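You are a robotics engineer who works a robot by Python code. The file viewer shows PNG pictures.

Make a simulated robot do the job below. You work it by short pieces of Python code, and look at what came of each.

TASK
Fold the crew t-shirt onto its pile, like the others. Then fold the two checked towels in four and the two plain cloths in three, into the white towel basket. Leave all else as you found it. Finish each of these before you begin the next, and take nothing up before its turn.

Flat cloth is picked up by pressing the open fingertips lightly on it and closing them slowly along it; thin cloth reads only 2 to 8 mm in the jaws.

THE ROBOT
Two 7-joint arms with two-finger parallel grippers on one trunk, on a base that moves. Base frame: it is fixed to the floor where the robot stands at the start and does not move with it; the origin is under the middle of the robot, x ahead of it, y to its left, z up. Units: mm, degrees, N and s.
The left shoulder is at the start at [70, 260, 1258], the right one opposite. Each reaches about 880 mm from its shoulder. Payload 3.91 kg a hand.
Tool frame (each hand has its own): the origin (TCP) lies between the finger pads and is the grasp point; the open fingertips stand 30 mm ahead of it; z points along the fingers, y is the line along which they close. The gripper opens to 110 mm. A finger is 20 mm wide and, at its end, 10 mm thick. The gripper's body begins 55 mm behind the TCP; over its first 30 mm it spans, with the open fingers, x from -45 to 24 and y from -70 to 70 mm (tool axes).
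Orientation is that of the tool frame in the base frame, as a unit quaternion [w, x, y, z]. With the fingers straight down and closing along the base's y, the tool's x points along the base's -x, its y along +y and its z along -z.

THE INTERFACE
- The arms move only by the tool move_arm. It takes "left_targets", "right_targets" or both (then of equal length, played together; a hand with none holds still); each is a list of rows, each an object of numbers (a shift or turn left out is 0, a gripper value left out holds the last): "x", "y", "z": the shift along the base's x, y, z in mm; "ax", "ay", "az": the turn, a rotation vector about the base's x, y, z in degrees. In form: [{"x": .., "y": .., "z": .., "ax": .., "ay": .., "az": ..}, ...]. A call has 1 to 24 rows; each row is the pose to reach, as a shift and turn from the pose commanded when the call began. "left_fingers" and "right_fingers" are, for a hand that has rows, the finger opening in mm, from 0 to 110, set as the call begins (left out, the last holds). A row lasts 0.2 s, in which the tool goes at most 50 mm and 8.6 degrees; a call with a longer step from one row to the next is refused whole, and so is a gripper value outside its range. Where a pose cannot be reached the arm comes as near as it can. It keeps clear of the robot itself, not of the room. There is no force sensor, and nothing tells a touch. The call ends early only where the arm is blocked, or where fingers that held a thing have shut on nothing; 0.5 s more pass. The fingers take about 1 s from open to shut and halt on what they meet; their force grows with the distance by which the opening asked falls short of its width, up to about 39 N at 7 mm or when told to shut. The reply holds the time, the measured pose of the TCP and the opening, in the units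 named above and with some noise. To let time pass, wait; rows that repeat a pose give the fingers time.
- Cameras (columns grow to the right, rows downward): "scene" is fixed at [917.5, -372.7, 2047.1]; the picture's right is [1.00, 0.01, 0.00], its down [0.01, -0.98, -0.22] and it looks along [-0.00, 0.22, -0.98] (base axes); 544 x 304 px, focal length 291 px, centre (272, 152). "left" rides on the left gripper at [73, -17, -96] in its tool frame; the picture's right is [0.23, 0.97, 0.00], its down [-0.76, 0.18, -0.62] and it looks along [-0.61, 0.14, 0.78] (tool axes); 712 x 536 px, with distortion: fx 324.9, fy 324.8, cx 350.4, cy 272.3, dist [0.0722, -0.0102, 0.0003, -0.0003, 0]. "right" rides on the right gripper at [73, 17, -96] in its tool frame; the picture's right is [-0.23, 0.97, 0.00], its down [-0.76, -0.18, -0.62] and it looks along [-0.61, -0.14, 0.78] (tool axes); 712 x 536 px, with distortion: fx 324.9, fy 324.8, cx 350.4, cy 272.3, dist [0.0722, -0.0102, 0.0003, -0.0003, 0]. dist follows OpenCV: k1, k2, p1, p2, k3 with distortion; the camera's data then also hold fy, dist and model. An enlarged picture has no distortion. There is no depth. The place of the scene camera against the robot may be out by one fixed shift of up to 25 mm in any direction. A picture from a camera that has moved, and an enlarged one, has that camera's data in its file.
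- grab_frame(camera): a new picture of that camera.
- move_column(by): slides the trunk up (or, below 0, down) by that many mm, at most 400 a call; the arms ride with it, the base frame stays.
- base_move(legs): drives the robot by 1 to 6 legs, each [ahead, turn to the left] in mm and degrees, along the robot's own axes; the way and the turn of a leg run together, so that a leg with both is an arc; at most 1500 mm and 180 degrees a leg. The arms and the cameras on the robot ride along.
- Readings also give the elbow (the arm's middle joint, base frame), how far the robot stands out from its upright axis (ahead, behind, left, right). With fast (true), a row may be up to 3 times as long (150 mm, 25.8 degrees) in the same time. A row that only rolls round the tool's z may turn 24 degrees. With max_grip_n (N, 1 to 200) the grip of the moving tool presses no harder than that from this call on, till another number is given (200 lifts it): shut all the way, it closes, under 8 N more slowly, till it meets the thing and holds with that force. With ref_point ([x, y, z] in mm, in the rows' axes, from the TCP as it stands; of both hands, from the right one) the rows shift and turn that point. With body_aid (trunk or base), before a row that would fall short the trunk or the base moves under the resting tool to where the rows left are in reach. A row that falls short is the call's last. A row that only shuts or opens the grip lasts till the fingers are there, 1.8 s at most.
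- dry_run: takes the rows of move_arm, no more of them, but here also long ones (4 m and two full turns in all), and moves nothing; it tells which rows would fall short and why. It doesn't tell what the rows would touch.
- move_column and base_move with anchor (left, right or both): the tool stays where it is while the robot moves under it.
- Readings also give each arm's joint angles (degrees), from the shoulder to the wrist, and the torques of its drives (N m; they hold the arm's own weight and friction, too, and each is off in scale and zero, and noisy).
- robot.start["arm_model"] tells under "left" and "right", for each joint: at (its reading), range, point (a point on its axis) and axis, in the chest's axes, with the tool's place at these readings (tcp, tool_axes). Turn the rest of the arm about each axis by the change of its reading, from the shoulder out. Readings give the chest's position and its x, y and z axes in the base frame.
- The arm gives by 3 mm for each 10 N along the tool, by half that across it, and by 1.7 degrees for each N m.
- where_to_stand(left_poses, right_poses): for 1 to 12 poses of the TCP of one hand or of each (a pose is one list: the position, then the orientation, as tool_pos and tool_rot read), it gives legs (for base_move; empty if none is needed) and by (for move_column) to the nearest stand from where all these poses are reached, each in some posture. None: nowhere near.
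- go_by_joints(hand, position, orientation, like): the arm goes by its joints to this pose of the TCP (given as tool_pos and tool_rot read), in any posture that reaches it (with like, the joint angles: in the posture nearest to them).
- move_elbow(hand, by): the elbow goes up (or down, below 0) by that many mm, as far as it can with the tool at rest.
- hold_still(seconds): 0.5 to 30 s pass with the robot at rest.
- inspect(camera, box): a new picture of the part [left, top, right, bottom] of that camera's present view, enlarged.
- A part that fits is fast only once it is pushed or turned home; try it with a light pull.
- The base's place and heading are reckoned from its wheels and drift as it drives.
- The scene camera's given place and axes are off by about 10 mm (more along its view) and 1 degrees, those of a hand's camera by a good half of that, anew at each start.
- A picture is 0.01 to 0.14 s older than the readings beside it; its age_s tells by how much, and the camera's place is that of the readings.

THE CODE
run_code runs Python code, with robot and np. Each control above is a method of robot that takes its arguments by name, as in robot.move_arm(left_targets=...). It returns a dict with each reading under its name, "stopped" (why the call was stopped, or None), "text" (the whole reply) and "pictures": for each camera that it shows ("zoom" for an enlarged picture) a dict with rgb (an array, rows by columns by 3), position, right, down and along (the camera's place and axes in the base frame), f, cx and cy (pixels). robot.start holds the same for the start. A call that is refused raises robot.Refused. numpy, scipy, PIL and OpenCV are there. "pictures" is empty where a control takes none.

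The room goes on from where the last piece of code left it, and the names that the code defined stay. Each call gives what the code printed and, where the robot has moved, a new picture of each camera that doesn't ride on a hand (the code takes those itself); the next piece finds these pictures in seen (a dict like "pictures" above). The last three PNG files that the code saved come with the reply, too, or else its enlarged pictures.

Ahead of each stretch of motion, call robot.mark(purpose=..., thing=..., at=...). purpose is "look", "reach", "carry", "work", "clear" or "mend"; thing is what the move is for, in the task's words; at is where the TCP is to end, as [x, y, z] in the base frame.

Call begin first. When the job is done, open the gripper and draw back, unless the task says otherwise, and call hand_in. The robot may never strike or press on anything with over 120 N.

Request:
begin()

```text
The code runs in /workdir/runs/start0.
t: 0.0
left_tool_pos: [667.7, 260.1, 905.4]
left_tool_rot: [-0.001, 0.0, 1.0, 0.0]
left_width: 109.9
left_joint angles: [49.9, -2.3, 16.7, 57.1, -43.4, -111.0, 32.2]
left_joint torques: [23.24, 0.11, 0.38, 8.42, 0.14, 0.18, -0.15]
left_elbow: [379.0, 254.0, 1037.0]
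right_tool_pos: [456.3, -25.4, 1122.2]
right_tool_rot: [0.0, 0.0, 1.0, 0.0]
right_width: 109.9
right_joint angles: [137.3, -4.1, -131.5, 107.7, -34.6, 33.4, -159.4]
right_joint torques: [20.32, 8.31, 3.86, -3.97, 0.11, -0.05, -0.04]
right_elbow: [340.0, -210.0, 1520.0]
trunk travel left (down, up): [-768.0, 172.0]
robot x, y, heading: [1.6, -1.6, -0.1]
stands out: [720.0, 280.0, 360.0, 320.0]
chest position: [0.3, 0.1, 1257.5]
chest axes: [[1.0, 0.0, -0.0002], [0.0, 1.0, -0.0001], [0.0002, 0.0001, 1.0]]
at 0 s; pictures: scene
```

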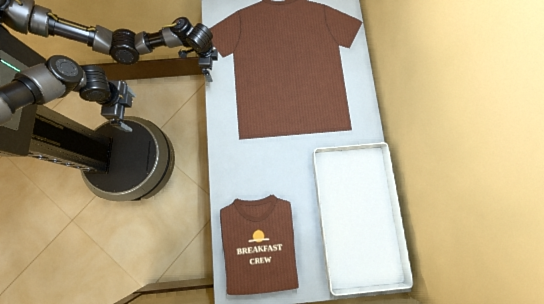

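```python
import json
from PIL import Image
print(robot.start.keys())
for k,v in robot.start.items():
    if k not in ('pictures',): print(k, v if k!='text' else '')
p=robot.start['pictures']['scene']
print({k:v for k,v in p.items() if k!='rgb'})
def save(p,name,scale=1):
    im=Image.fromarray(np.asarray(p['rgb']).astype('uint8'))
    if scale!=1: im=im.resize((int(im.width*scale),int(im.height*scale)),Image.LANCZOS)
    im.save(name)
save(p,'s.png',3)
l=robot.grab_frame(camera='left'); r=robot.grab_frame(camera='right')
L0=l['pictures']['left'];R0=r['pictures']['right']
save(L0,'l.png');save(R0,'r.png')
print({k:v for k,v in L0.items() if k!='rgb'})
print({k:v for k,v in R0.items() if k!='rgb'})
```

```text
dict_keys(['stopped', 'text', 't', 'left_tool_pos', 'left_tool_rot', 'left_width', 'left_joint angles', 'left_joint torques', 'left_elbow', 'right_tool_pos', 'right_tool_rot', 'right_width', 'right_joint angles', 'right_joint torques', 'right_elbow', 'trunk travel left (down, up)', 'robot x, y, heading', 'stands out', 'chest position', 'chest axes', 'pictures', 'arm_model'])
stopped None
text 
t 0.0
left_tool_pos [667.7, 260.1, 905.4]
left_tool_rot [-0.001, 0.0, 1.0, 0.0]
left_width 109.9
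left_joint angles [49.9, -2.3, 16.7, 57.1, -43.4, -111.0, 32.2]
left_joint torques [23.24, 0.11, 0.38, 8.42, 0.14, 0.18, -0.15]
left_elbow [379.0, 254.0, 1037.0]
right_tool_pos [456.3, -25.4, 1122.2]
right_tool_rot [0.0, 0.0, 1.0, 0.0]
right_width 109.9
right_joint angles [137.3, -4.1, -131.5, 107.7, -34.6, 33.4, -159.4]
right_joint torques [20.32, 8.31, 3.86, -3.97, 0.11, -0.05, -0.04]
right_elbow [340.0, -210.0, 1520.0]
trunk travel left (down, up) [-768.0, 172.0]
robot x, y, heading [1.6, -1.6, -0.1]
stands out [720.0, 280.0, 360.0, 320.0]
chest position [0.3, 0.1, 1257.5]
chest axes [[1.0, 0.0, -0.0002], [0.0, 1.0, -0.0001], [0.0002, 0.0001, 1.0]]
arm_model {'left': {'at': [49.94, -2.34, 16.73, 57.08, -43.38, -110.98, 32.21], 'range': [[-66.0, 170.0], [-23.0, 147.0], [-147.0, 147.0], [2.0, 144.0], [-84.0, 84.0], [-115.0, 115.0], [-172.0, 172.0]], 'point': [[69.7, 187.7, 0.1], [69.7, 260.1, 0.1], [156.6, 255.4, -72.9], [378.5, 253.5, -220.7], [606.2, 298.5, -189.4], [667.5, 259.9, -161.7], [667.4, 259.9, -216.7]], 'axis': [[0.0, -1.0, -0.0001], [0.6435, -0.0001, 0.7655], [-0.7648, 0.0408, 0.6429], [0.1553, -0.9569, 0.2455], [-0.3022, 0.1906, 0.934], [-0.5331, -0.8461, 0.0002], [0.0008, -0.0003, 1.0]], 'slides': [False, False, False, False, False, False, False], 'tcp': [667.3, 260.0, -351.7], 'tool_axes': [[-1.0, 0.0, 0.0008], [0.0, 1.0, 0.0003], [-0.0008, 0.0003, -1.0]]}, 'right': {'at': [137.27, -4.11, -131.47, 107.66, -34.56, 33.35, -159.36], 'range': [[-66.0, 170.0], [-23.0, 147.0], [-147.0, 147.0], [2.0, 144.0], [-84.0, 84.0], [-115.0, 115.0], [-172.0, 172.0]], 'point': [[69.7, -187.9, 0.1], [69.7, -260.2, 0.1], [146.6, -252.1, 83.3], [339.7, -210.0, 262.2], [415.9, -40.6, 119.6], [455.8, -25.5, 54.9], [455.8, -25.5, -0.1]], 'axis': [[0.0, -1.0, -0.0001], [0.7347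, 0.0, -0.6784], [0.6766, 0.0716, 0.7328], [-0.5828, 0.6605, 0.4735], [0.7813, 0.295, 0.5501], [-0.353, 0.9356, -0.0003], [0.0005, -0.0001, -1.0]], 'slides': [False, False, False, False, False, False, False], 'tcp': [455.9, -25.5, -135.1], 'tool_axes': [[-1.0, -0.0006, -0.0005], [-0.0006, 1.0, -0.0001], [0.0005, -0.0001, -1.0]]}}
{'position': array([ 917.5, -372.7, 2047.1]), 'right': array([1.    , 0.0071, 0.    ]), 'down': array([ 0.0069, -0.9756, -0.2196]), 'along': array([-0.0016,  0.2196, -0.9756]), 'f': 291.3, 'cx': 272.0, 'cy': 152.0, 'age_s': 0.052}
{'position': array([ 595.3,  243.4, 1000.6]), 'right': array([-2.267e-01,  9.739e-01,  6.000e-04]), 'down': array([0.762 , 0.177 , 0.6229]), 'along': array([ 0.6066,  0.1417, -0.7823]), 'f': 324.9, 'cx': 350.4, 'cy': 272.3, 'fy': 324.8, 'dist': array([ 0.0722, -0.0102,  0.0003, -0.0003,  0.    ]), 'model': 'radial', 'age_s': 0.028}
{'position': array([ 383.4,   -9.9, 1217.7]), 'right': array([2.273e-01, 9.739e-01, 4.000e-04]), 'down': array([ 0.7612, -0.1778,  0.6237]), 'along': array([ 0.6074, -0.1415, -0.7817]), 'f': 324.9, 'cx': 350.4, 'cy': 272.3, 'fy': 324.8, 'dist': array([ 0.0722, -0.0102,  0.0003, -0.0003,  0.    ]), 'model': 'radial', 'age_s': 0.028}
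at 0 s; pictures: s.png, l.png, r.png
```

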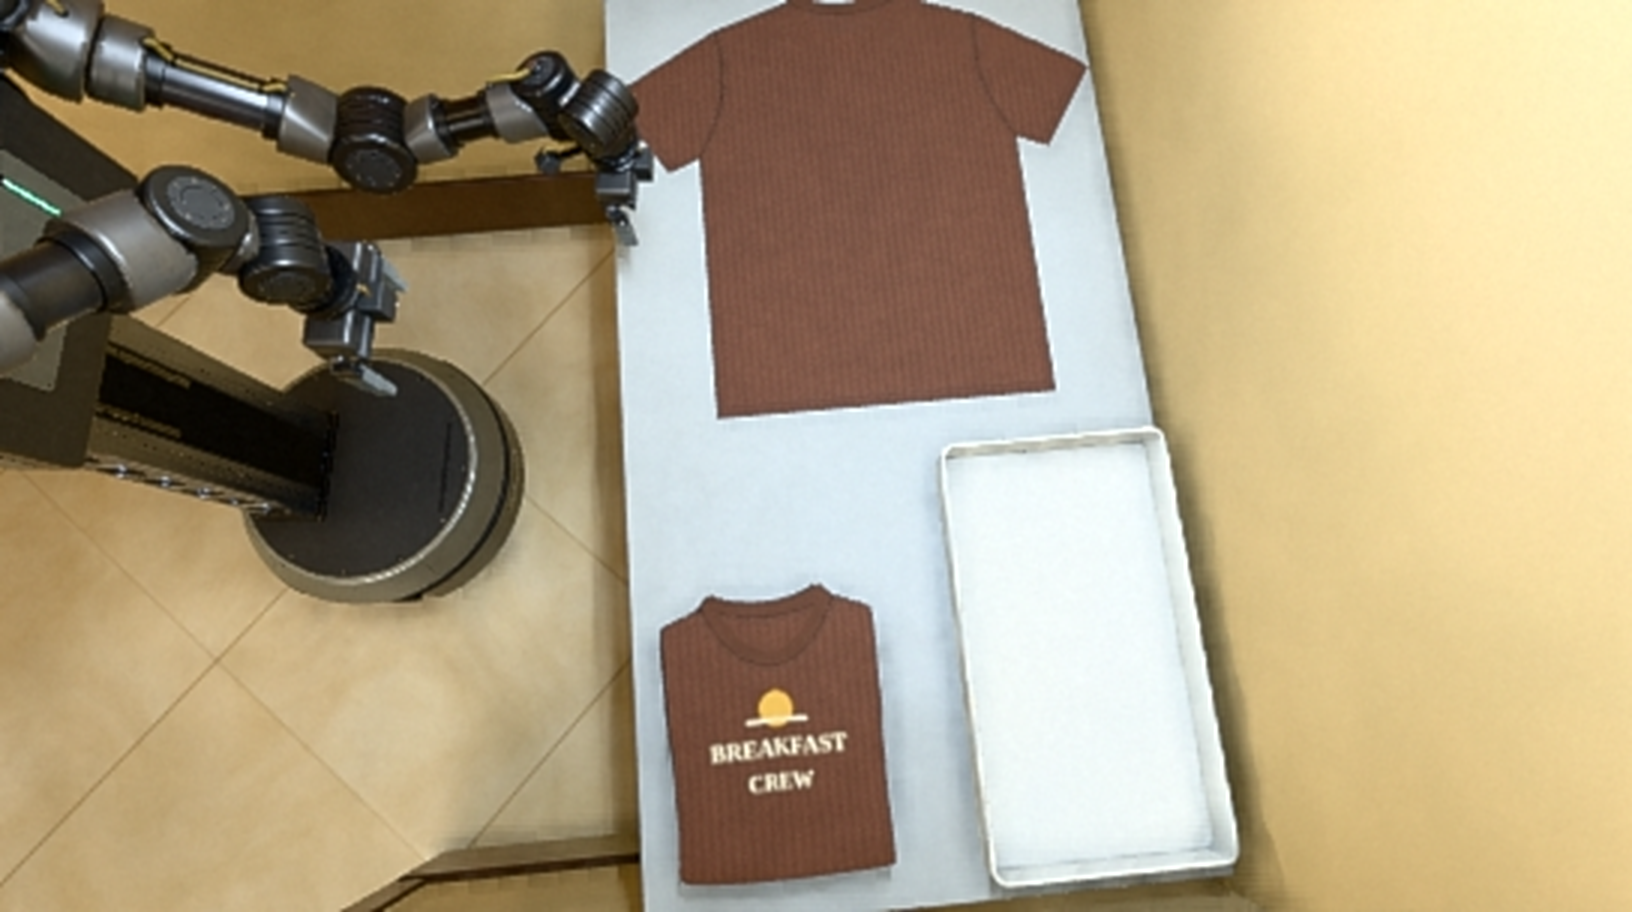

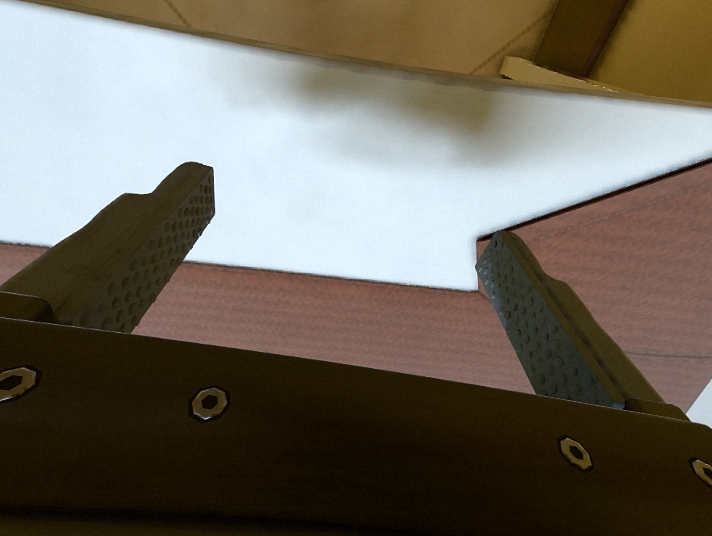

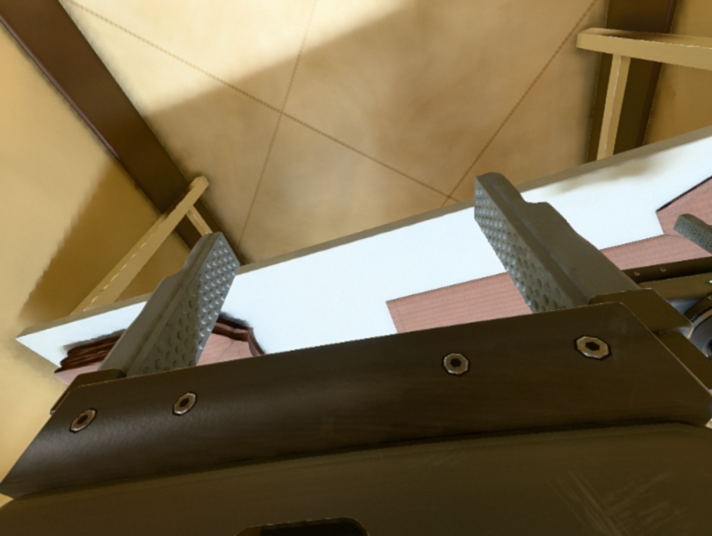

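```python
import cv2
def ray(p,u,v):
    f=p['f']; fy=p.get('fy',f)
    x=(u-p['cx'])/f; y=(v-p['cy'])/fy
    if 'dist' in p and p['dist'] is not None and np.any(np.asarray(p['dist'])!=0):
        K=np.array([[f,0,p['cx']],[0,fy,p['cy']],[0,0,1.]])
        q=cv2.undistortPoints(np.array([[[u,v]]],float),K,np.asarray(p['dist'],float))[0,0]
        x,y=q
    d=np.asarray(p['along'])+x*np.asarray(p['right'])+y*np.asarray(p['down'])
    return np.asarray(p['position'],float),d/np.linalg.norm(d)
def onz(p,u,v,z):
    o,d=ray(p,u,v); return o+d*(z-o[2])/d[2]
def tri(*obs):
    A=np.zeros((3,3));b=np.zeros(3);rs=[]
    for p,u,v in obs:
        o,d=ray(p,u,v);M=np.eye(3)-np.outer(d,d);A+=M;b+=M@o;rs.append((o,M))
    X=np.linalg.solve(A,b)
    return X,[np.linalg.norm(M@(X-o)) for o,M in rs]
def proj(p,X):
    X=np.atleast_2d(np.asarray(X,float))-np.asarray(p['position'])
    z=X@np.asarray(p['along']);x=X@np.asarray(p['right'])/z;y=X@np.asarray(p['down'])/z
    if 'dist' in p and p['dist'] is not None:
        k1,k2,p1,p2,k3=p['dist'];r2=x*x+y*y;g=1+k1*r2+k2*r2*r2+k3*r2**3
        x,y=x*g+2*p1*x*y+p2*(r2+2*x*x),y*g+p1*(r2+2*y*y)+2*p2*x*y
    return np.stack([p['cx']+p['f']*x,p['cy']+p.get('fy',p['f'])*y],1)
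np.set_printoptions(precision=1,suppress=True)
S0=robot.start['pictures']['scene']
print(tri((S0,717/3,416/3),(R0,387,301)))
print(tri((S0,700/3,160/3),(L0,478,291)))
print(tri((S0,669/3,170/3),(L0,476,239)))
print(tri((R0,657,211),(L0,476,239)))
print(tri((R0,664,234),(L0,478,291)))
z1=robot.inspect(camera='scene',box=[190,0,380,150])['pictures']['zoom']
z2=robot.inspect(camera='scene',box=[200,180,320,304])['pictures']['zoom']
z3=robot.inspect(camera='scene',box=[300,130,430,304])['pictures']['zoom']
for i,z in enumerate((z1,z2,z3)):
    save(z,f'z{i}.png'); print(z['rgb'].shape,{k:v for k,v in z.items() if k!='rgb'})
```

```text
(array([770.6, -36.5, 815.7]), [np.float64(0.23759048321540785), np.float64(0.23759048321540774)])
(array([731.6, 373.4, 820. ]), [np.float64(1.3813898215913418), np.float64(1.3813898215914424)])
(array([685.9, 347.9, 829.3]), [np.float64(3.3914108616343563), np.float64(3.3914108616342533)])
(array([720.6, 377.9, 767.1]), [np.float64(3.9888960493751804), np.float64(3.988896049375217)])
(array([812.6, 446. , 714.7]), [np.float64(2.053023715896248), np.float64(2.0530237158960993)])
(304, 544, 3) {'position': array([ 917.5, -372.7, 2047.1]), 'right': array([1., 0., 0.]), 'down': array([ 0. , -1. , -0.2]), 'along': array([-0. ,  0.2, -1. ]), 'f': 590.3, 'cx': 245.7, 'cy': 308.1, 'age_s': 0.052}
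(304, 544, 3) {'position': array([ 917.5, -372.7, 2047.1]), 'right': array([1., 0., 0.]), 'down': array([ 0. , -1. , -0.2]), 'along': array([-0. ,  0.2, -1. ]), 'f': 714.0, 'cx': 301.4, 'cy': -68.6, 'age_s': 0.052}
(304, 544, 3) {'position': array([ 917.5, -372.7, 2047.1]), 'right': array([1., 0., 0.]), 'down': array([ 0. , -1. , -0.2]), 'along': array([-0. ,  0.2, -1. ]), 'f': 508.9, 'cx': 109.5, 'cy': 38.4, 'age_s': 0.052}
at 0 s; pictures: z0.png, z1.png, z2.png
```

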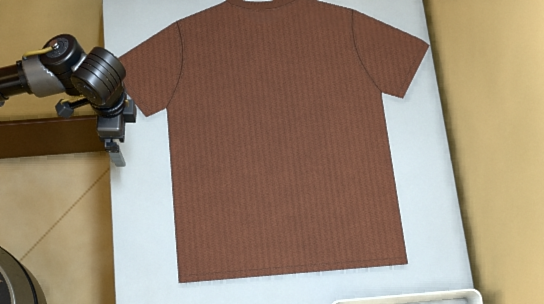

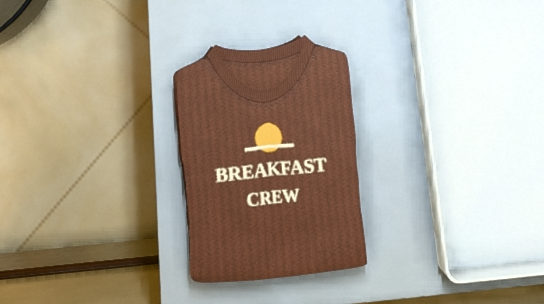

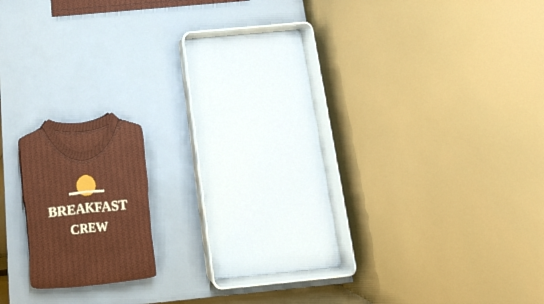

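```python
ZT=817
def S(u,v,z=ZT,p=None): return onz(p or S0,u/3,v/3,z)
for n,(u,v) in dict(hemN=(717,416),hemF=(1055,389),uaN=(700,160),uaF=(1018,136),slN_lo=(669,170),slF_lo=(1050,144),slF_hi=(1087,68),shN=(720,31),shF=(972,15),neckN=(787,2),neckF=(925,2),tabN0=(605,0),tabN1=(643,910),tabF0=(1078,0),tabF1=(1150,420),tabE=(1235,873)).items(): print(n,S(u,v))
for n,(u,v) in dict(pTL=(660,630),pTR=(872,606),pBL=(682,884),pBR=(896,862),cL=(708,598),cR=(820,585)).items(): print(n,S(u,v,850))
for n,(u,v) in dict(bTL=(940,446),bTR=(1162,427),bBL=(992,888),bBR=(1240,865)).items(): print(n,S(u,v,880))
for n,(u,v) in dict(wallL=(400,238),wallL2=(600,224),wallR=(440,850),wallR2=(630,830),base=(385,475)).items(): print(n,S(u,v,0))
def topview(p,z,x0,x1,y0,y1,s=1.0,grid=100):
    # picture: right = +x, up = +y
    W=int((x1-x0)*s);H=int((y1-y0)*s)
    xs=x0+(np.arange(W)+.5)/s; ys=y1-(np.arange(H)+.5)/s
    X,Y=np.meshgrid(xs,ys)
    P=np.stack([X.ravel(),Y.ravel(),np.full(X.size,z)],1)
    uv=proj(p,P).astype('float32')
    dep=(P-np.asarray(p['position']))@np.asarray(p['along'])
    uv[dep<=5]=-10
    im=cv2.remap(np.asarray(p['rgb']).astype('uint8'),uv[:,0].reshape(H,W),uv[:,1].reshape(H,W),cv2.INTER_CUBIC)
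    im=np.ascontiguousarray(im)
    if grid:
        for x in range(int(np.ceil(x0/grid))*grid,int(x1),grid):
            c=int((x-x0)*s)
            im[::6,c]=(0,255,0)
            cv2.putText(im,str(x),(c+2,12),0,0.4,(0,120,255),1)
        for y in range(int(np.ceil(y0/grid))*grid,int(y1),grid):
            r=min(H-1,int((y1-y)*s))
            im[r,::6]=(0,255,0)
            cv2.putText(im,str(y),(2,r-2),0,0.4,(0,120,255),1)
    return im
Image.fromarray(topview(S0,ZT,500,1500,-900,750,0.7)).save('top.png')
```

```text
hemN [770.7 -37.1 817. ]
hemF [1265.7    7.5  817. ]
uaN [730.9 376.8 817. ]
uaF [1229.5  422.2  817. ]
slN_lo [683.3 359.2 817. ]
slF_lo [1279.   408.5  817. ]
slF_hi [1345.4  544.8  817. ]
shN [754.9 608.9 817. ]
shF [1164.2  641.8  817. ]
neckN [862.7 664.2 817. ]
neckF [1088.2  665.8  817. ]
tabN0 [565.1 665.9 817. ]
tabN1 [ 696.3 -698.5  817. ]
tabF0 [1338.4  671.4  817. ]
tabF1 [1401.5  -38.6  817. ]
tabE [1465.3 -648.8  817. ]
pTL [ 707.6 -344.4  850. ]
pTR [ 992.7 -310.6  850. ]
pBL [ 750.  -659.3  850. ]
pBR [1021.  -631.5  850. ]
cL [ 770.6 -301.4  850. ]
cR [ 922.2 -282.9  850. ]
bTL [1085.7  -94.7  880. ]
bTR [1392.5  -65.6  880. ]
bBL [1136.3 -653.9  880. ]
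bBR [1444.4 -625.5  880. ]
wallL [-148.2  649.     0. ]
wallL2 [358.2 691.5   0. ]
wallR [ 100.8 -798.1    0. ]
wallR2 [ 512.7 -754.4    0. ]
base [-115.4   34.2    0. ]
at 0 s; pictures: top.png
```

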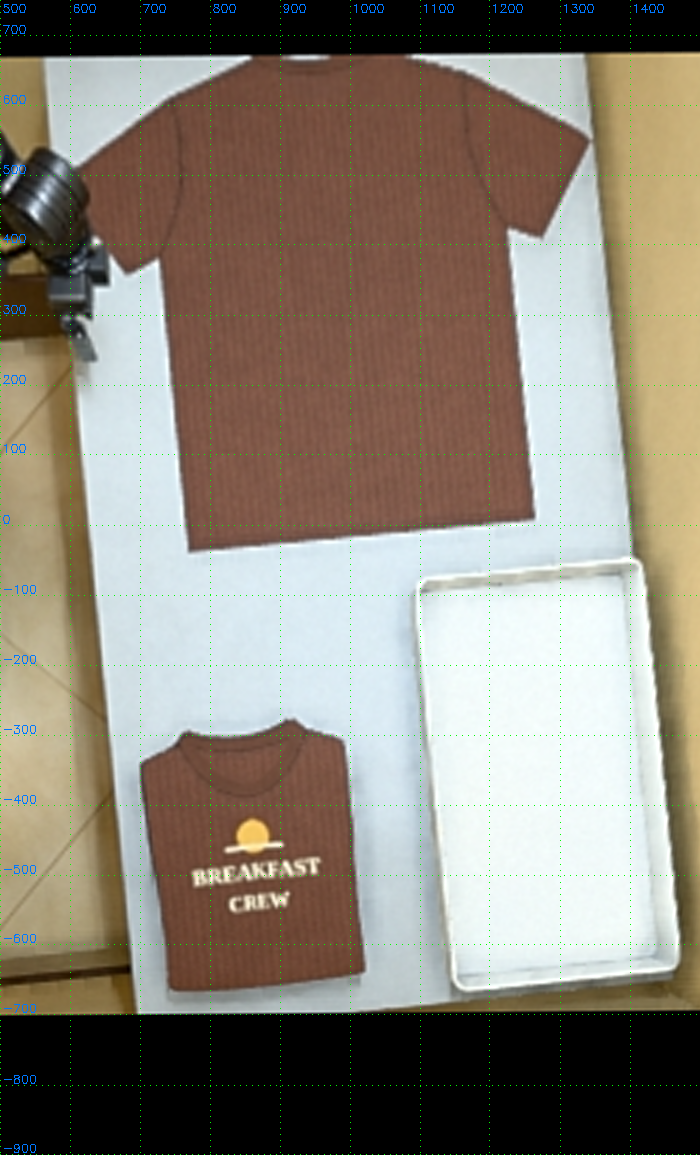

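```python
a=robot.inspect(camera='left',box=[400,130,712,364])['pictures']['zoom']
b=robot.inspect(camera='right',box=[0,270,290,420])['pictures']['zoom']
c=robot.inspect(camera='right',box=[360,160,712,350])['pictures']['zoom']
save(a,'a.png');save(b,'b.png');save(c,'c.png')
```

```text
at 0 s; pictures: a.png, b.png, c.png
```

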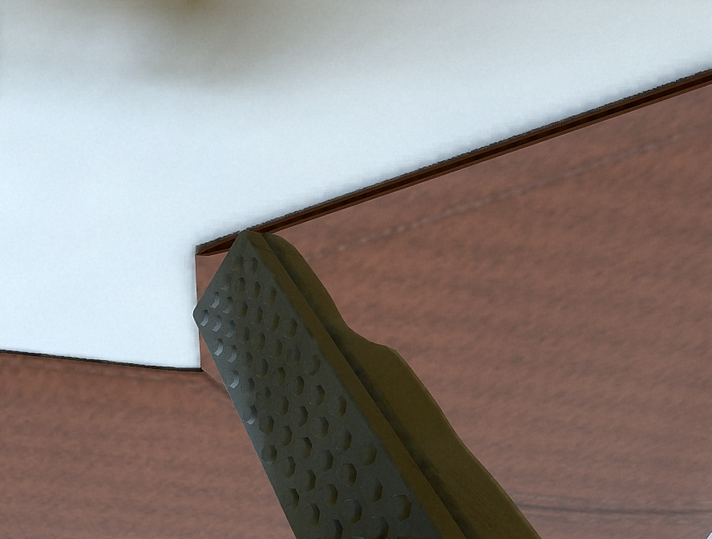

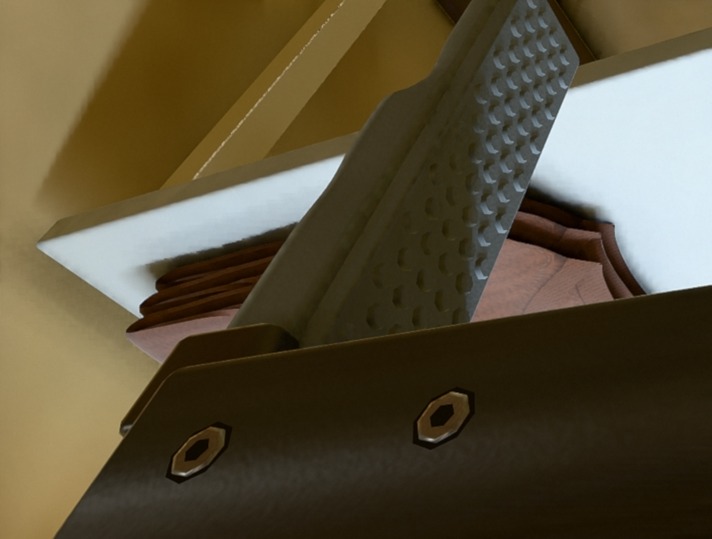

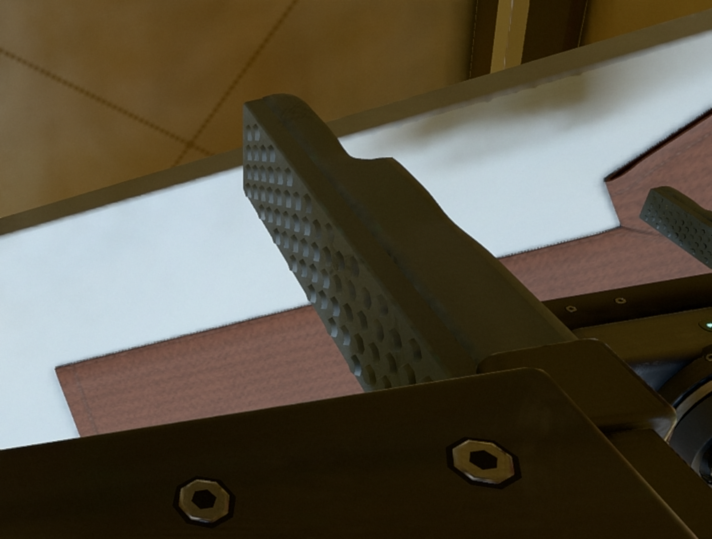

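```python
ims=[]
for k in range(8):
    z=robot.inspect(camera='scene',box=[200,0,370,150])['pictures']['zoom']; ims.append(z['rgb'].astype(float))
m=np.mean(ims,0)
g=m.sum(2)
g2=cv2.GaussianBlur(g,(0,0),2.0)
lo,hi=np.percentile(g2[60:250,190:350],[0.5,99.5])
print(lo,hi)
Image.fromarray(np.clip((g2-lo+5)/(hi-lo+10)*255,0,255).astype('uint8')).resize((1632,912),Image.BICUBIC).save('a.png')
Image.fromarray(m.astype('uint8')).resize((1632,912),Image.BICUBIC).save('b.png')
z=robot.inspect(camera='scene',box=[230,115,365,150])['pictures']['zoom'];save(z,'c.png',3)
```

```text
247.60770569062365 296.70828501813605
at 0 s; pictures: a.png, b.png, c.png
```

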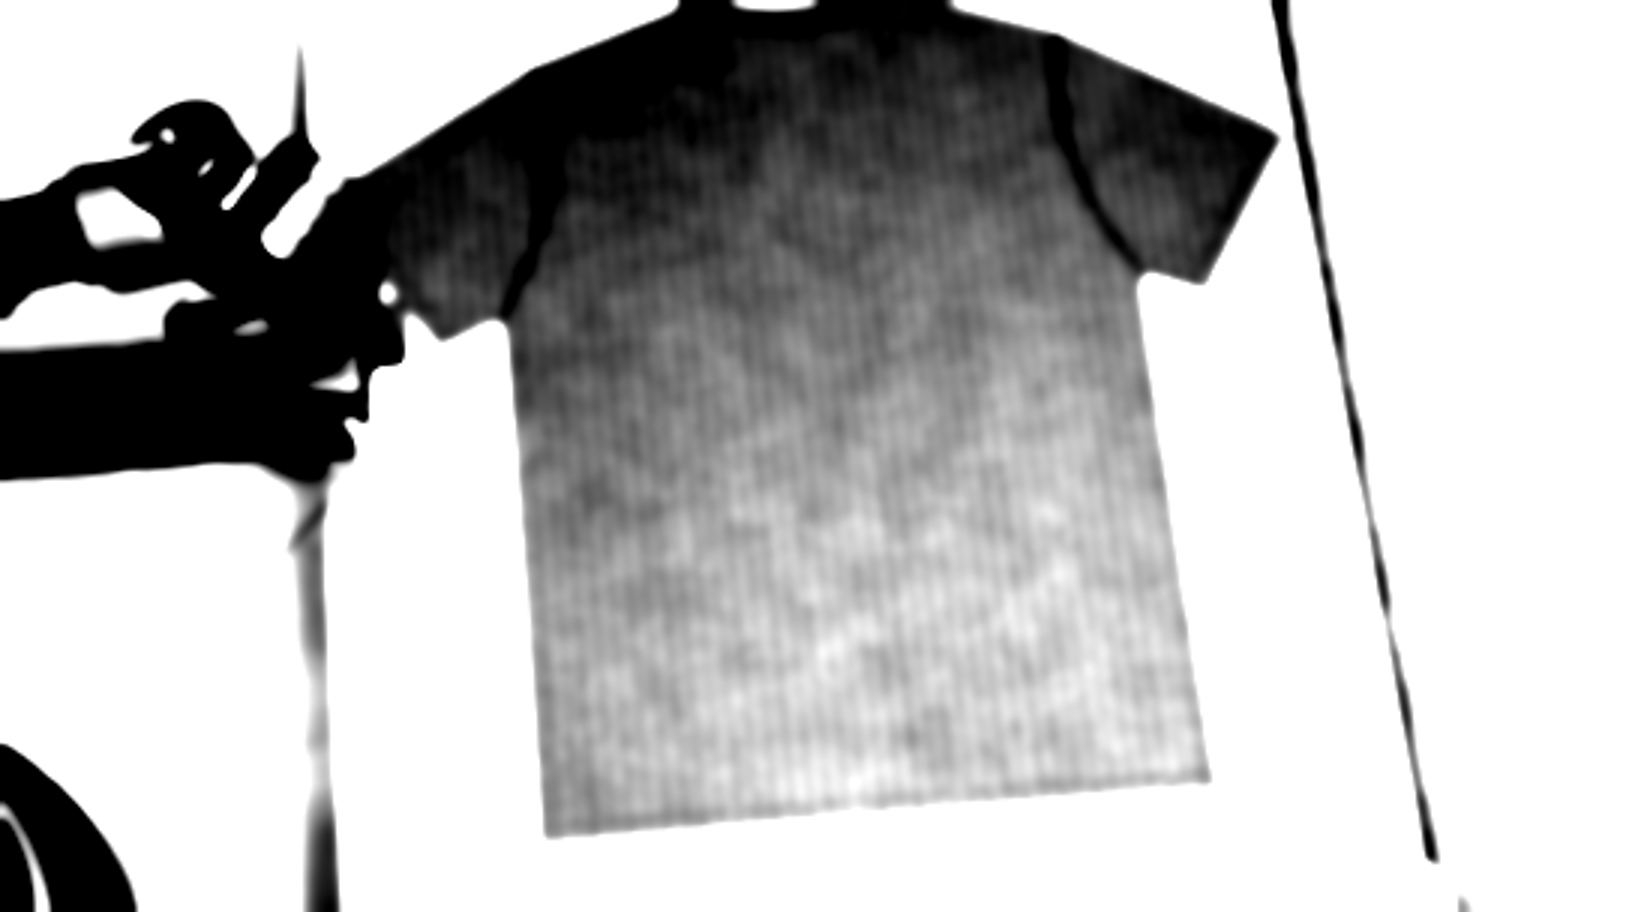

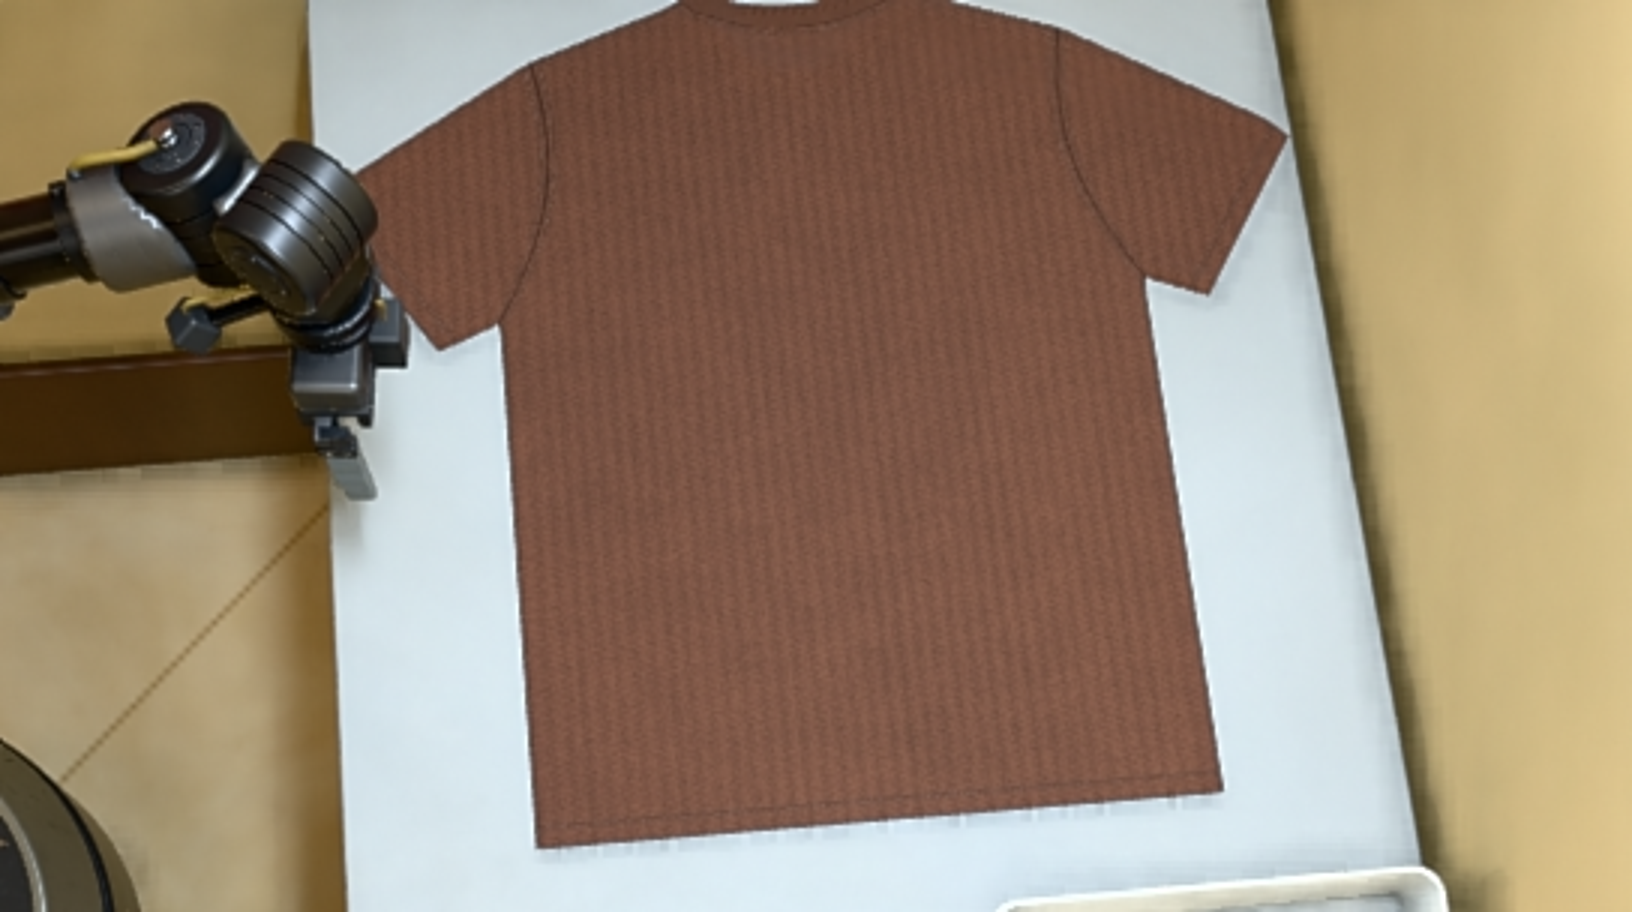

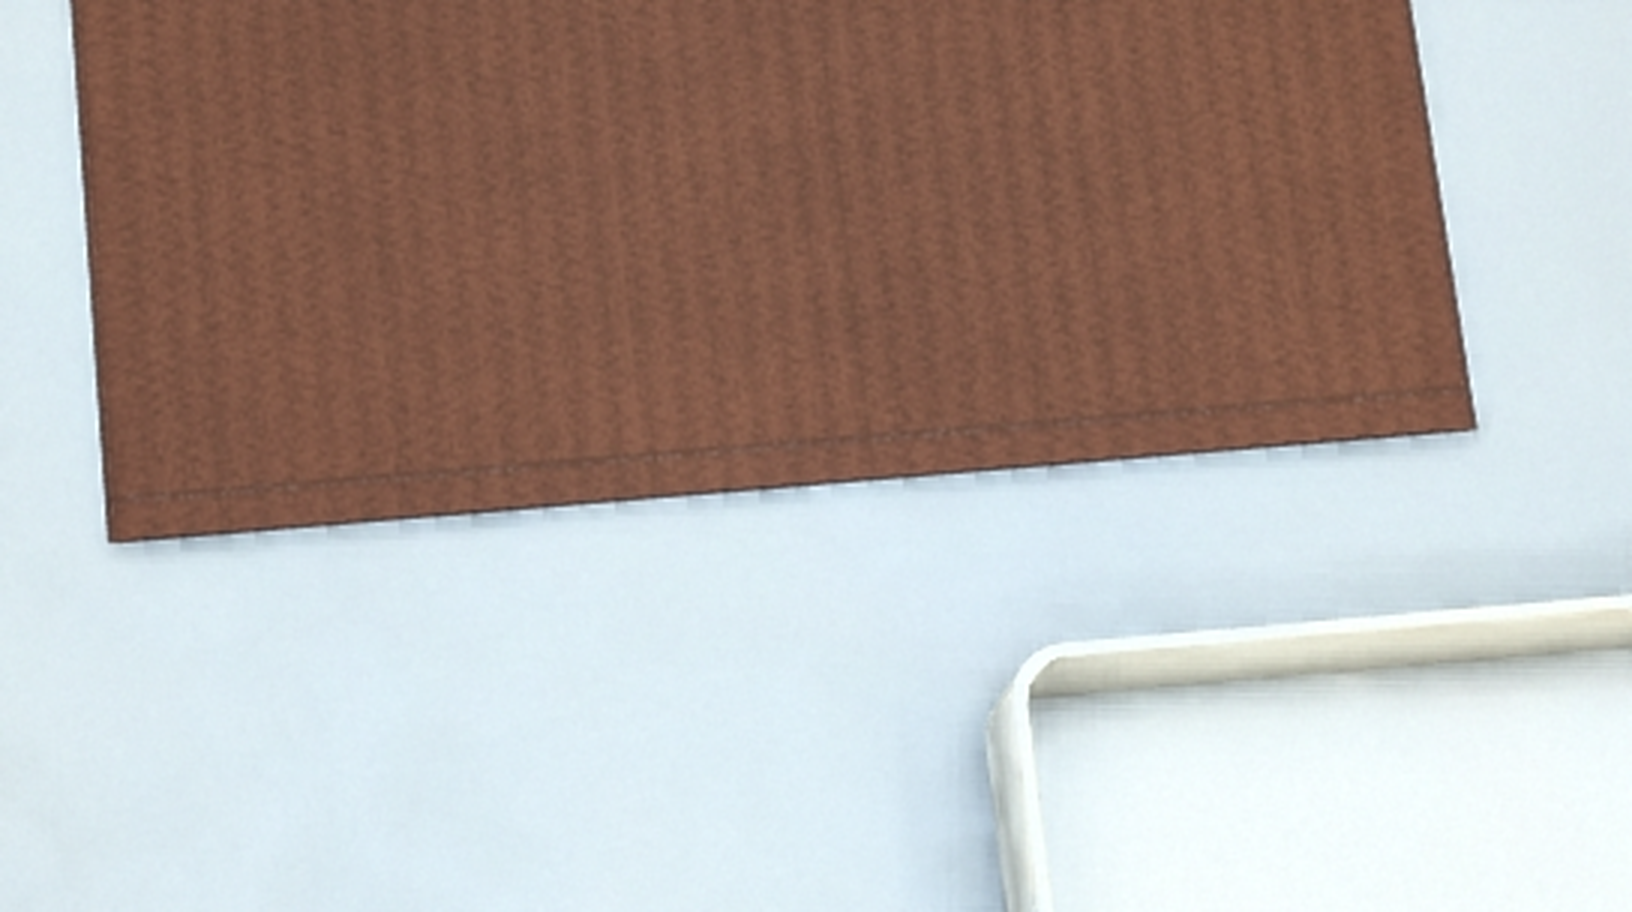

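```python
import time
from scipy.spatial.transform import Rotation as Rot
from scipy.optimize import least_squares
AM=robot.start['arm_model']
def fk(side,q):
    m=AM[side]; R=np.eye(3); t=np.zeros(3); pts=[]
    for i in range(7):
        p=np.array(m['point'][i]); a=np.array(m['axis'][i]); a=a/np.linalg.norm(a)
        pts.append(R@p+t)
        Ri=Rot.from_rotvec(a*np.radians(q[i]-m['at'][i])).as_matrix()
        t=R@(p-Ri@p)+t; R=R@Ri
    return R@np.array(m['tcp'])+t, R@np.array(m['tool_axes']).T, np.array(pts)
for s in ('left','right'):
    p,R,pts=fk(s,[0,0,0,0,0,0,0]); print(s,p);print(R);print(pts)
TH=5.4
Rt=Rot.from_euler('z',TH,degrees=True).as_matrix()
def T2B(p): return Rt@np.asarray(p,float)
def B2T(p): return Rt.T@np.asarray(p,float)
print(robot.dry_run(left_targets=[{'x':100,'y':100,'z':-50},{'x':400}])['text'])
print([m for m in dir(robot) if not m.startswith('_')])
a=robot.inspect(camera='scene',box=[0,0,200,220])['pictures']['zoom'];save(a,'a.png',2.5)
b=robot.inspect(camera='right',box=[500,0,712,200])['pictures']['zoom'];save(b,'b.png',1.5);Rz1=b
c=robot.inspect(camera='left',box=[450,0,712,160])['pictures']['zoom'];save(c,'c.png',1.5);Lz1=c
```

```text
left [  69.8  260.1 -878. ]
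[[-1. -0.  0.]
 [-0.  1.  0.]
 [-0.  0. -1.]]
[[  69.7  187.7    0.1]
 [  69.7  260.1    0.1]
 [  69.8  260.  -113.5]
 [ 100.8  260.1 -378.3]
 [  69.8  260.1 -610.5]
 [  69.8  260.1 -688. ]
 [  69.7  260.1 -743. ]]
right [  69.8 -260.2 -877.9]
[[-1.  0.  0.]
 [ 0.  1.  0.]
 [-0.  0. -1.]]
[[  69.7 -187.9    0.1]
 [  69.7 -260.2    0.1]
 [  69.7 -260.2 -113.5]
 [ 100.7 -260.2 -378.3]
 [  69.7 -260.1 -610.4]
 [  69.7 -260.2 -687.9]
 [  69.7 -260.2 -742.9]]
left hand would fall short: row 1, 2 (row 1: the arm is stretched; short by 56.0 mm and 0.0 degrees; no clear posture reaches the last pose from here; it does with the base 450.0 mm ahead and 0.0 to the left; with body_aid the robot looks for a place from which the rows are in reach)
['Refused', 'start']
at 0 s; pictures: scene, a.png, b.png, c.png
```

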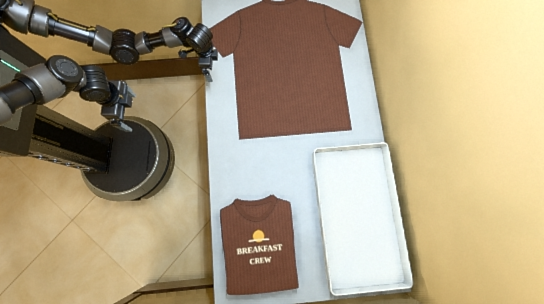

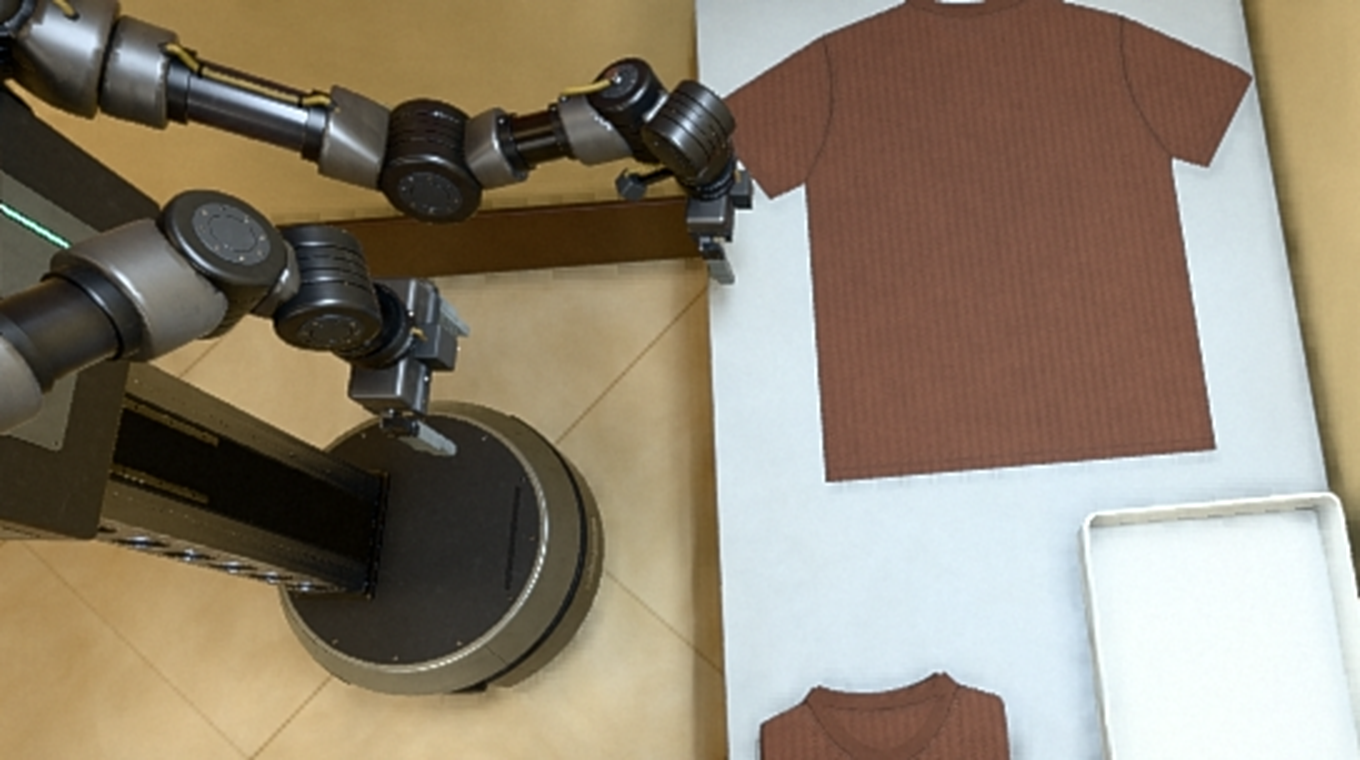

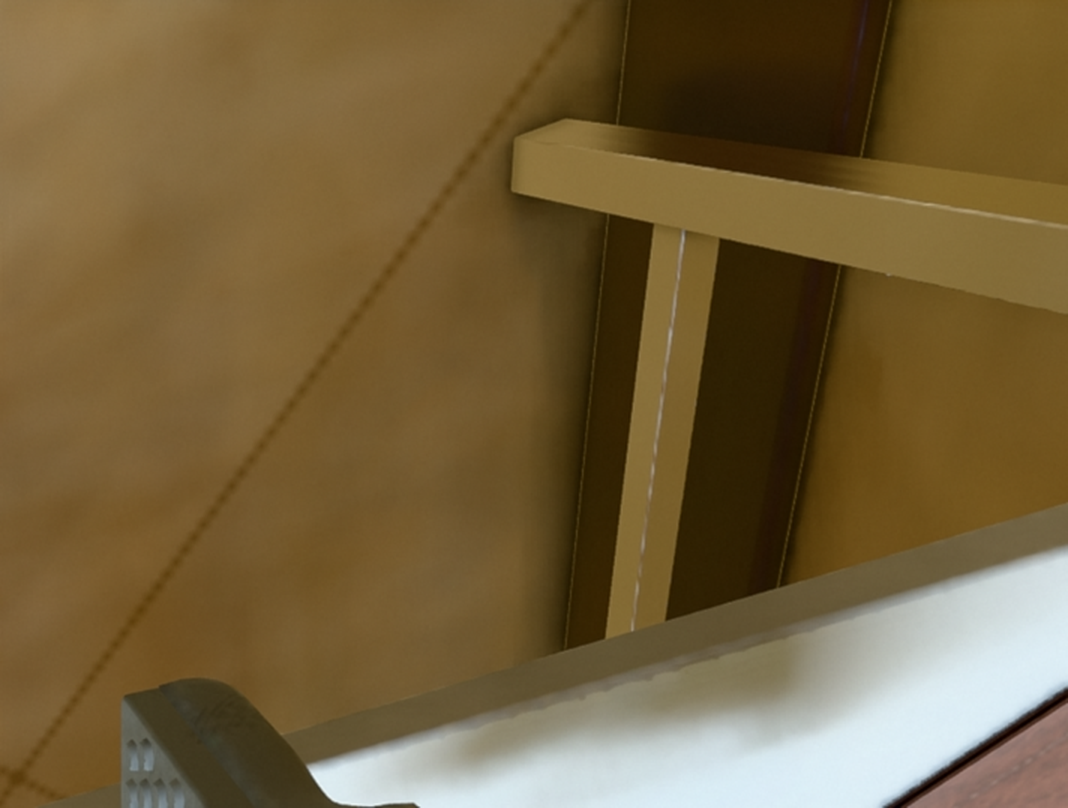

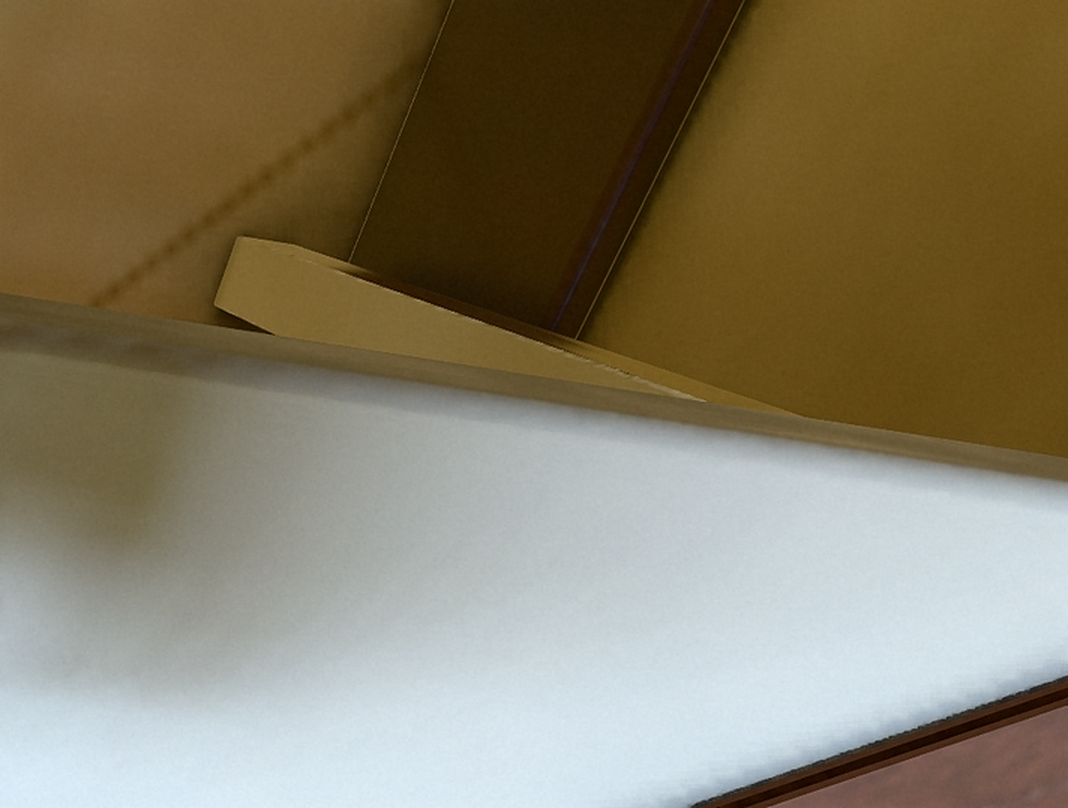

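```python
print('wall L from R cam',[B2T(onz(Rz1,u/1.5,v/1.5,0)) for u,v in ((628,5),(566,645))])
print('wall L from L cam',[B2T(onz(Lz1,u/1.5,v/1.5,0)) for u,v in ((452,2),(350,258))])
print('leg',B2T(onz(Rz1,513/1.5,192/1.5,0)),B2T(onz(Lz1,214/1.5,303/1.5,0)))
print('wall R from R cam',[B2T(onz(R0,u,v,0)) for u,v in ((60,5),(185,180))], 'leg',B2T(onz(R0,205,180,0)))
for z in (807,817,827):
  print(z,'edge R',[B2T(onz(R0,u,v,z)) for u,v in ((17,338),(300,256),(440,218),(700,142))],'edge L',[B2T(onz(L0,u,v,z)) for u,v in ((30,5),(350,66),(700,105))])
za=robot.inspect(camera='scene',box=[100,40,230,140])['pictures']['zoom']
im=cv2.resize(np.ascontiguousarray(za['rgb']).astype('uint8'),None,fx=3,fy=3,interpolation=cv2.INTER_CUBIC)
for c in ((667.7,260.1,875.4),(456.3,-25.4,1092.2)):
  for dy in (-55,-65,55,65):
    for dx in (-10,10):
        u,v=proj(za,[c[0]+dx,c[1]+dy,c[2]])[0]; cv2.circle(im,(int(u*3),int(v*3)),2,(255,0,0),-1)
Image.fromarray(im).save('a.png')
im=cv2.resize(np.ascontiguousarray(a['rgb']).astype('uint8'),None,fx=2.5,fy=2.5,interpolation=cv2.INTER_CUBIC)
for z in (0,300):
  for an in np.arange(0,360,5):
    u,v=proj(a,[280*np.cos(np.radians(an)),280*np.sin(np.radians(an)),z])[0]; cv2.circle(im,(int(u*2.5),int(v*2.5)),2,(255,0,0) if z else (0,0,255),-1)
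for x,col in ((0,(0,255,0)),(100,(255,255,0))):
  for y in (-100,100):
    for z in range(300,1400,100):
        u,v=proj(a,[x,y,z])[0]; cv2.circle(im,(int(u*2.5),int(v*2.5)),3,col,-1); cv2.putText(im,str(z),(int(u*2.5),int(v*2.5)),0,0.4,col,1)
Image.fromarray(im).save('b.png')
```

```text
wall L from R cam [array([610., 627.,   0.]), array([1086.5,  629.5,    0. ])]
wall L from L cam [array([546.9, 657.1,   0. ]), array([667. , 657.5,   0. ])]
leg [702.3 559.3   0. ] [700.2 586.5   0. ]
wall R from R cam [array([ 148.7, -814.9,    0. ]), array([ 670.2, -811.9,    0. ])] leg [ 692.9 -740.3    0. ]
807 edge R [array([ 643.9, -765.3,  807. ]), array([ 635.9, -213.8,  807. ]), array([638.5,   1.8, 807. ]), array([636.8, 297.9, 807. ])] edge L [array([638.5,  47.9, 807. ]), array([638.3, 189.3, 807. ]), array([635.3, 370.4, 807. ])]
817 edge R [array([ 637.5, -747.8,  817. ]), array([ 629.7, -209.7,  817. ]), array([632.2,   0.7, 817. ]), array([630.6, 289.5, 817. ])] edge L [array([637.4,  55. , 817. ]), array([637.1, 189.2, 817. ]), array([634.3, 360.9, 817. ])]
827 edge R [array([ 631.1, -730.3,  827. ]), array([ 623.5, -205.7,  827. ]), array([625.9,  -0.5, 827. ]), array([624.4, 281.1, 827. ])] edge L [array([636.2,  62.2, 827. ]), array([636., 189., 827.]), array([633.3, 351.4, 827. ])]
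at 0 s; pictures: a.png, b.png
```

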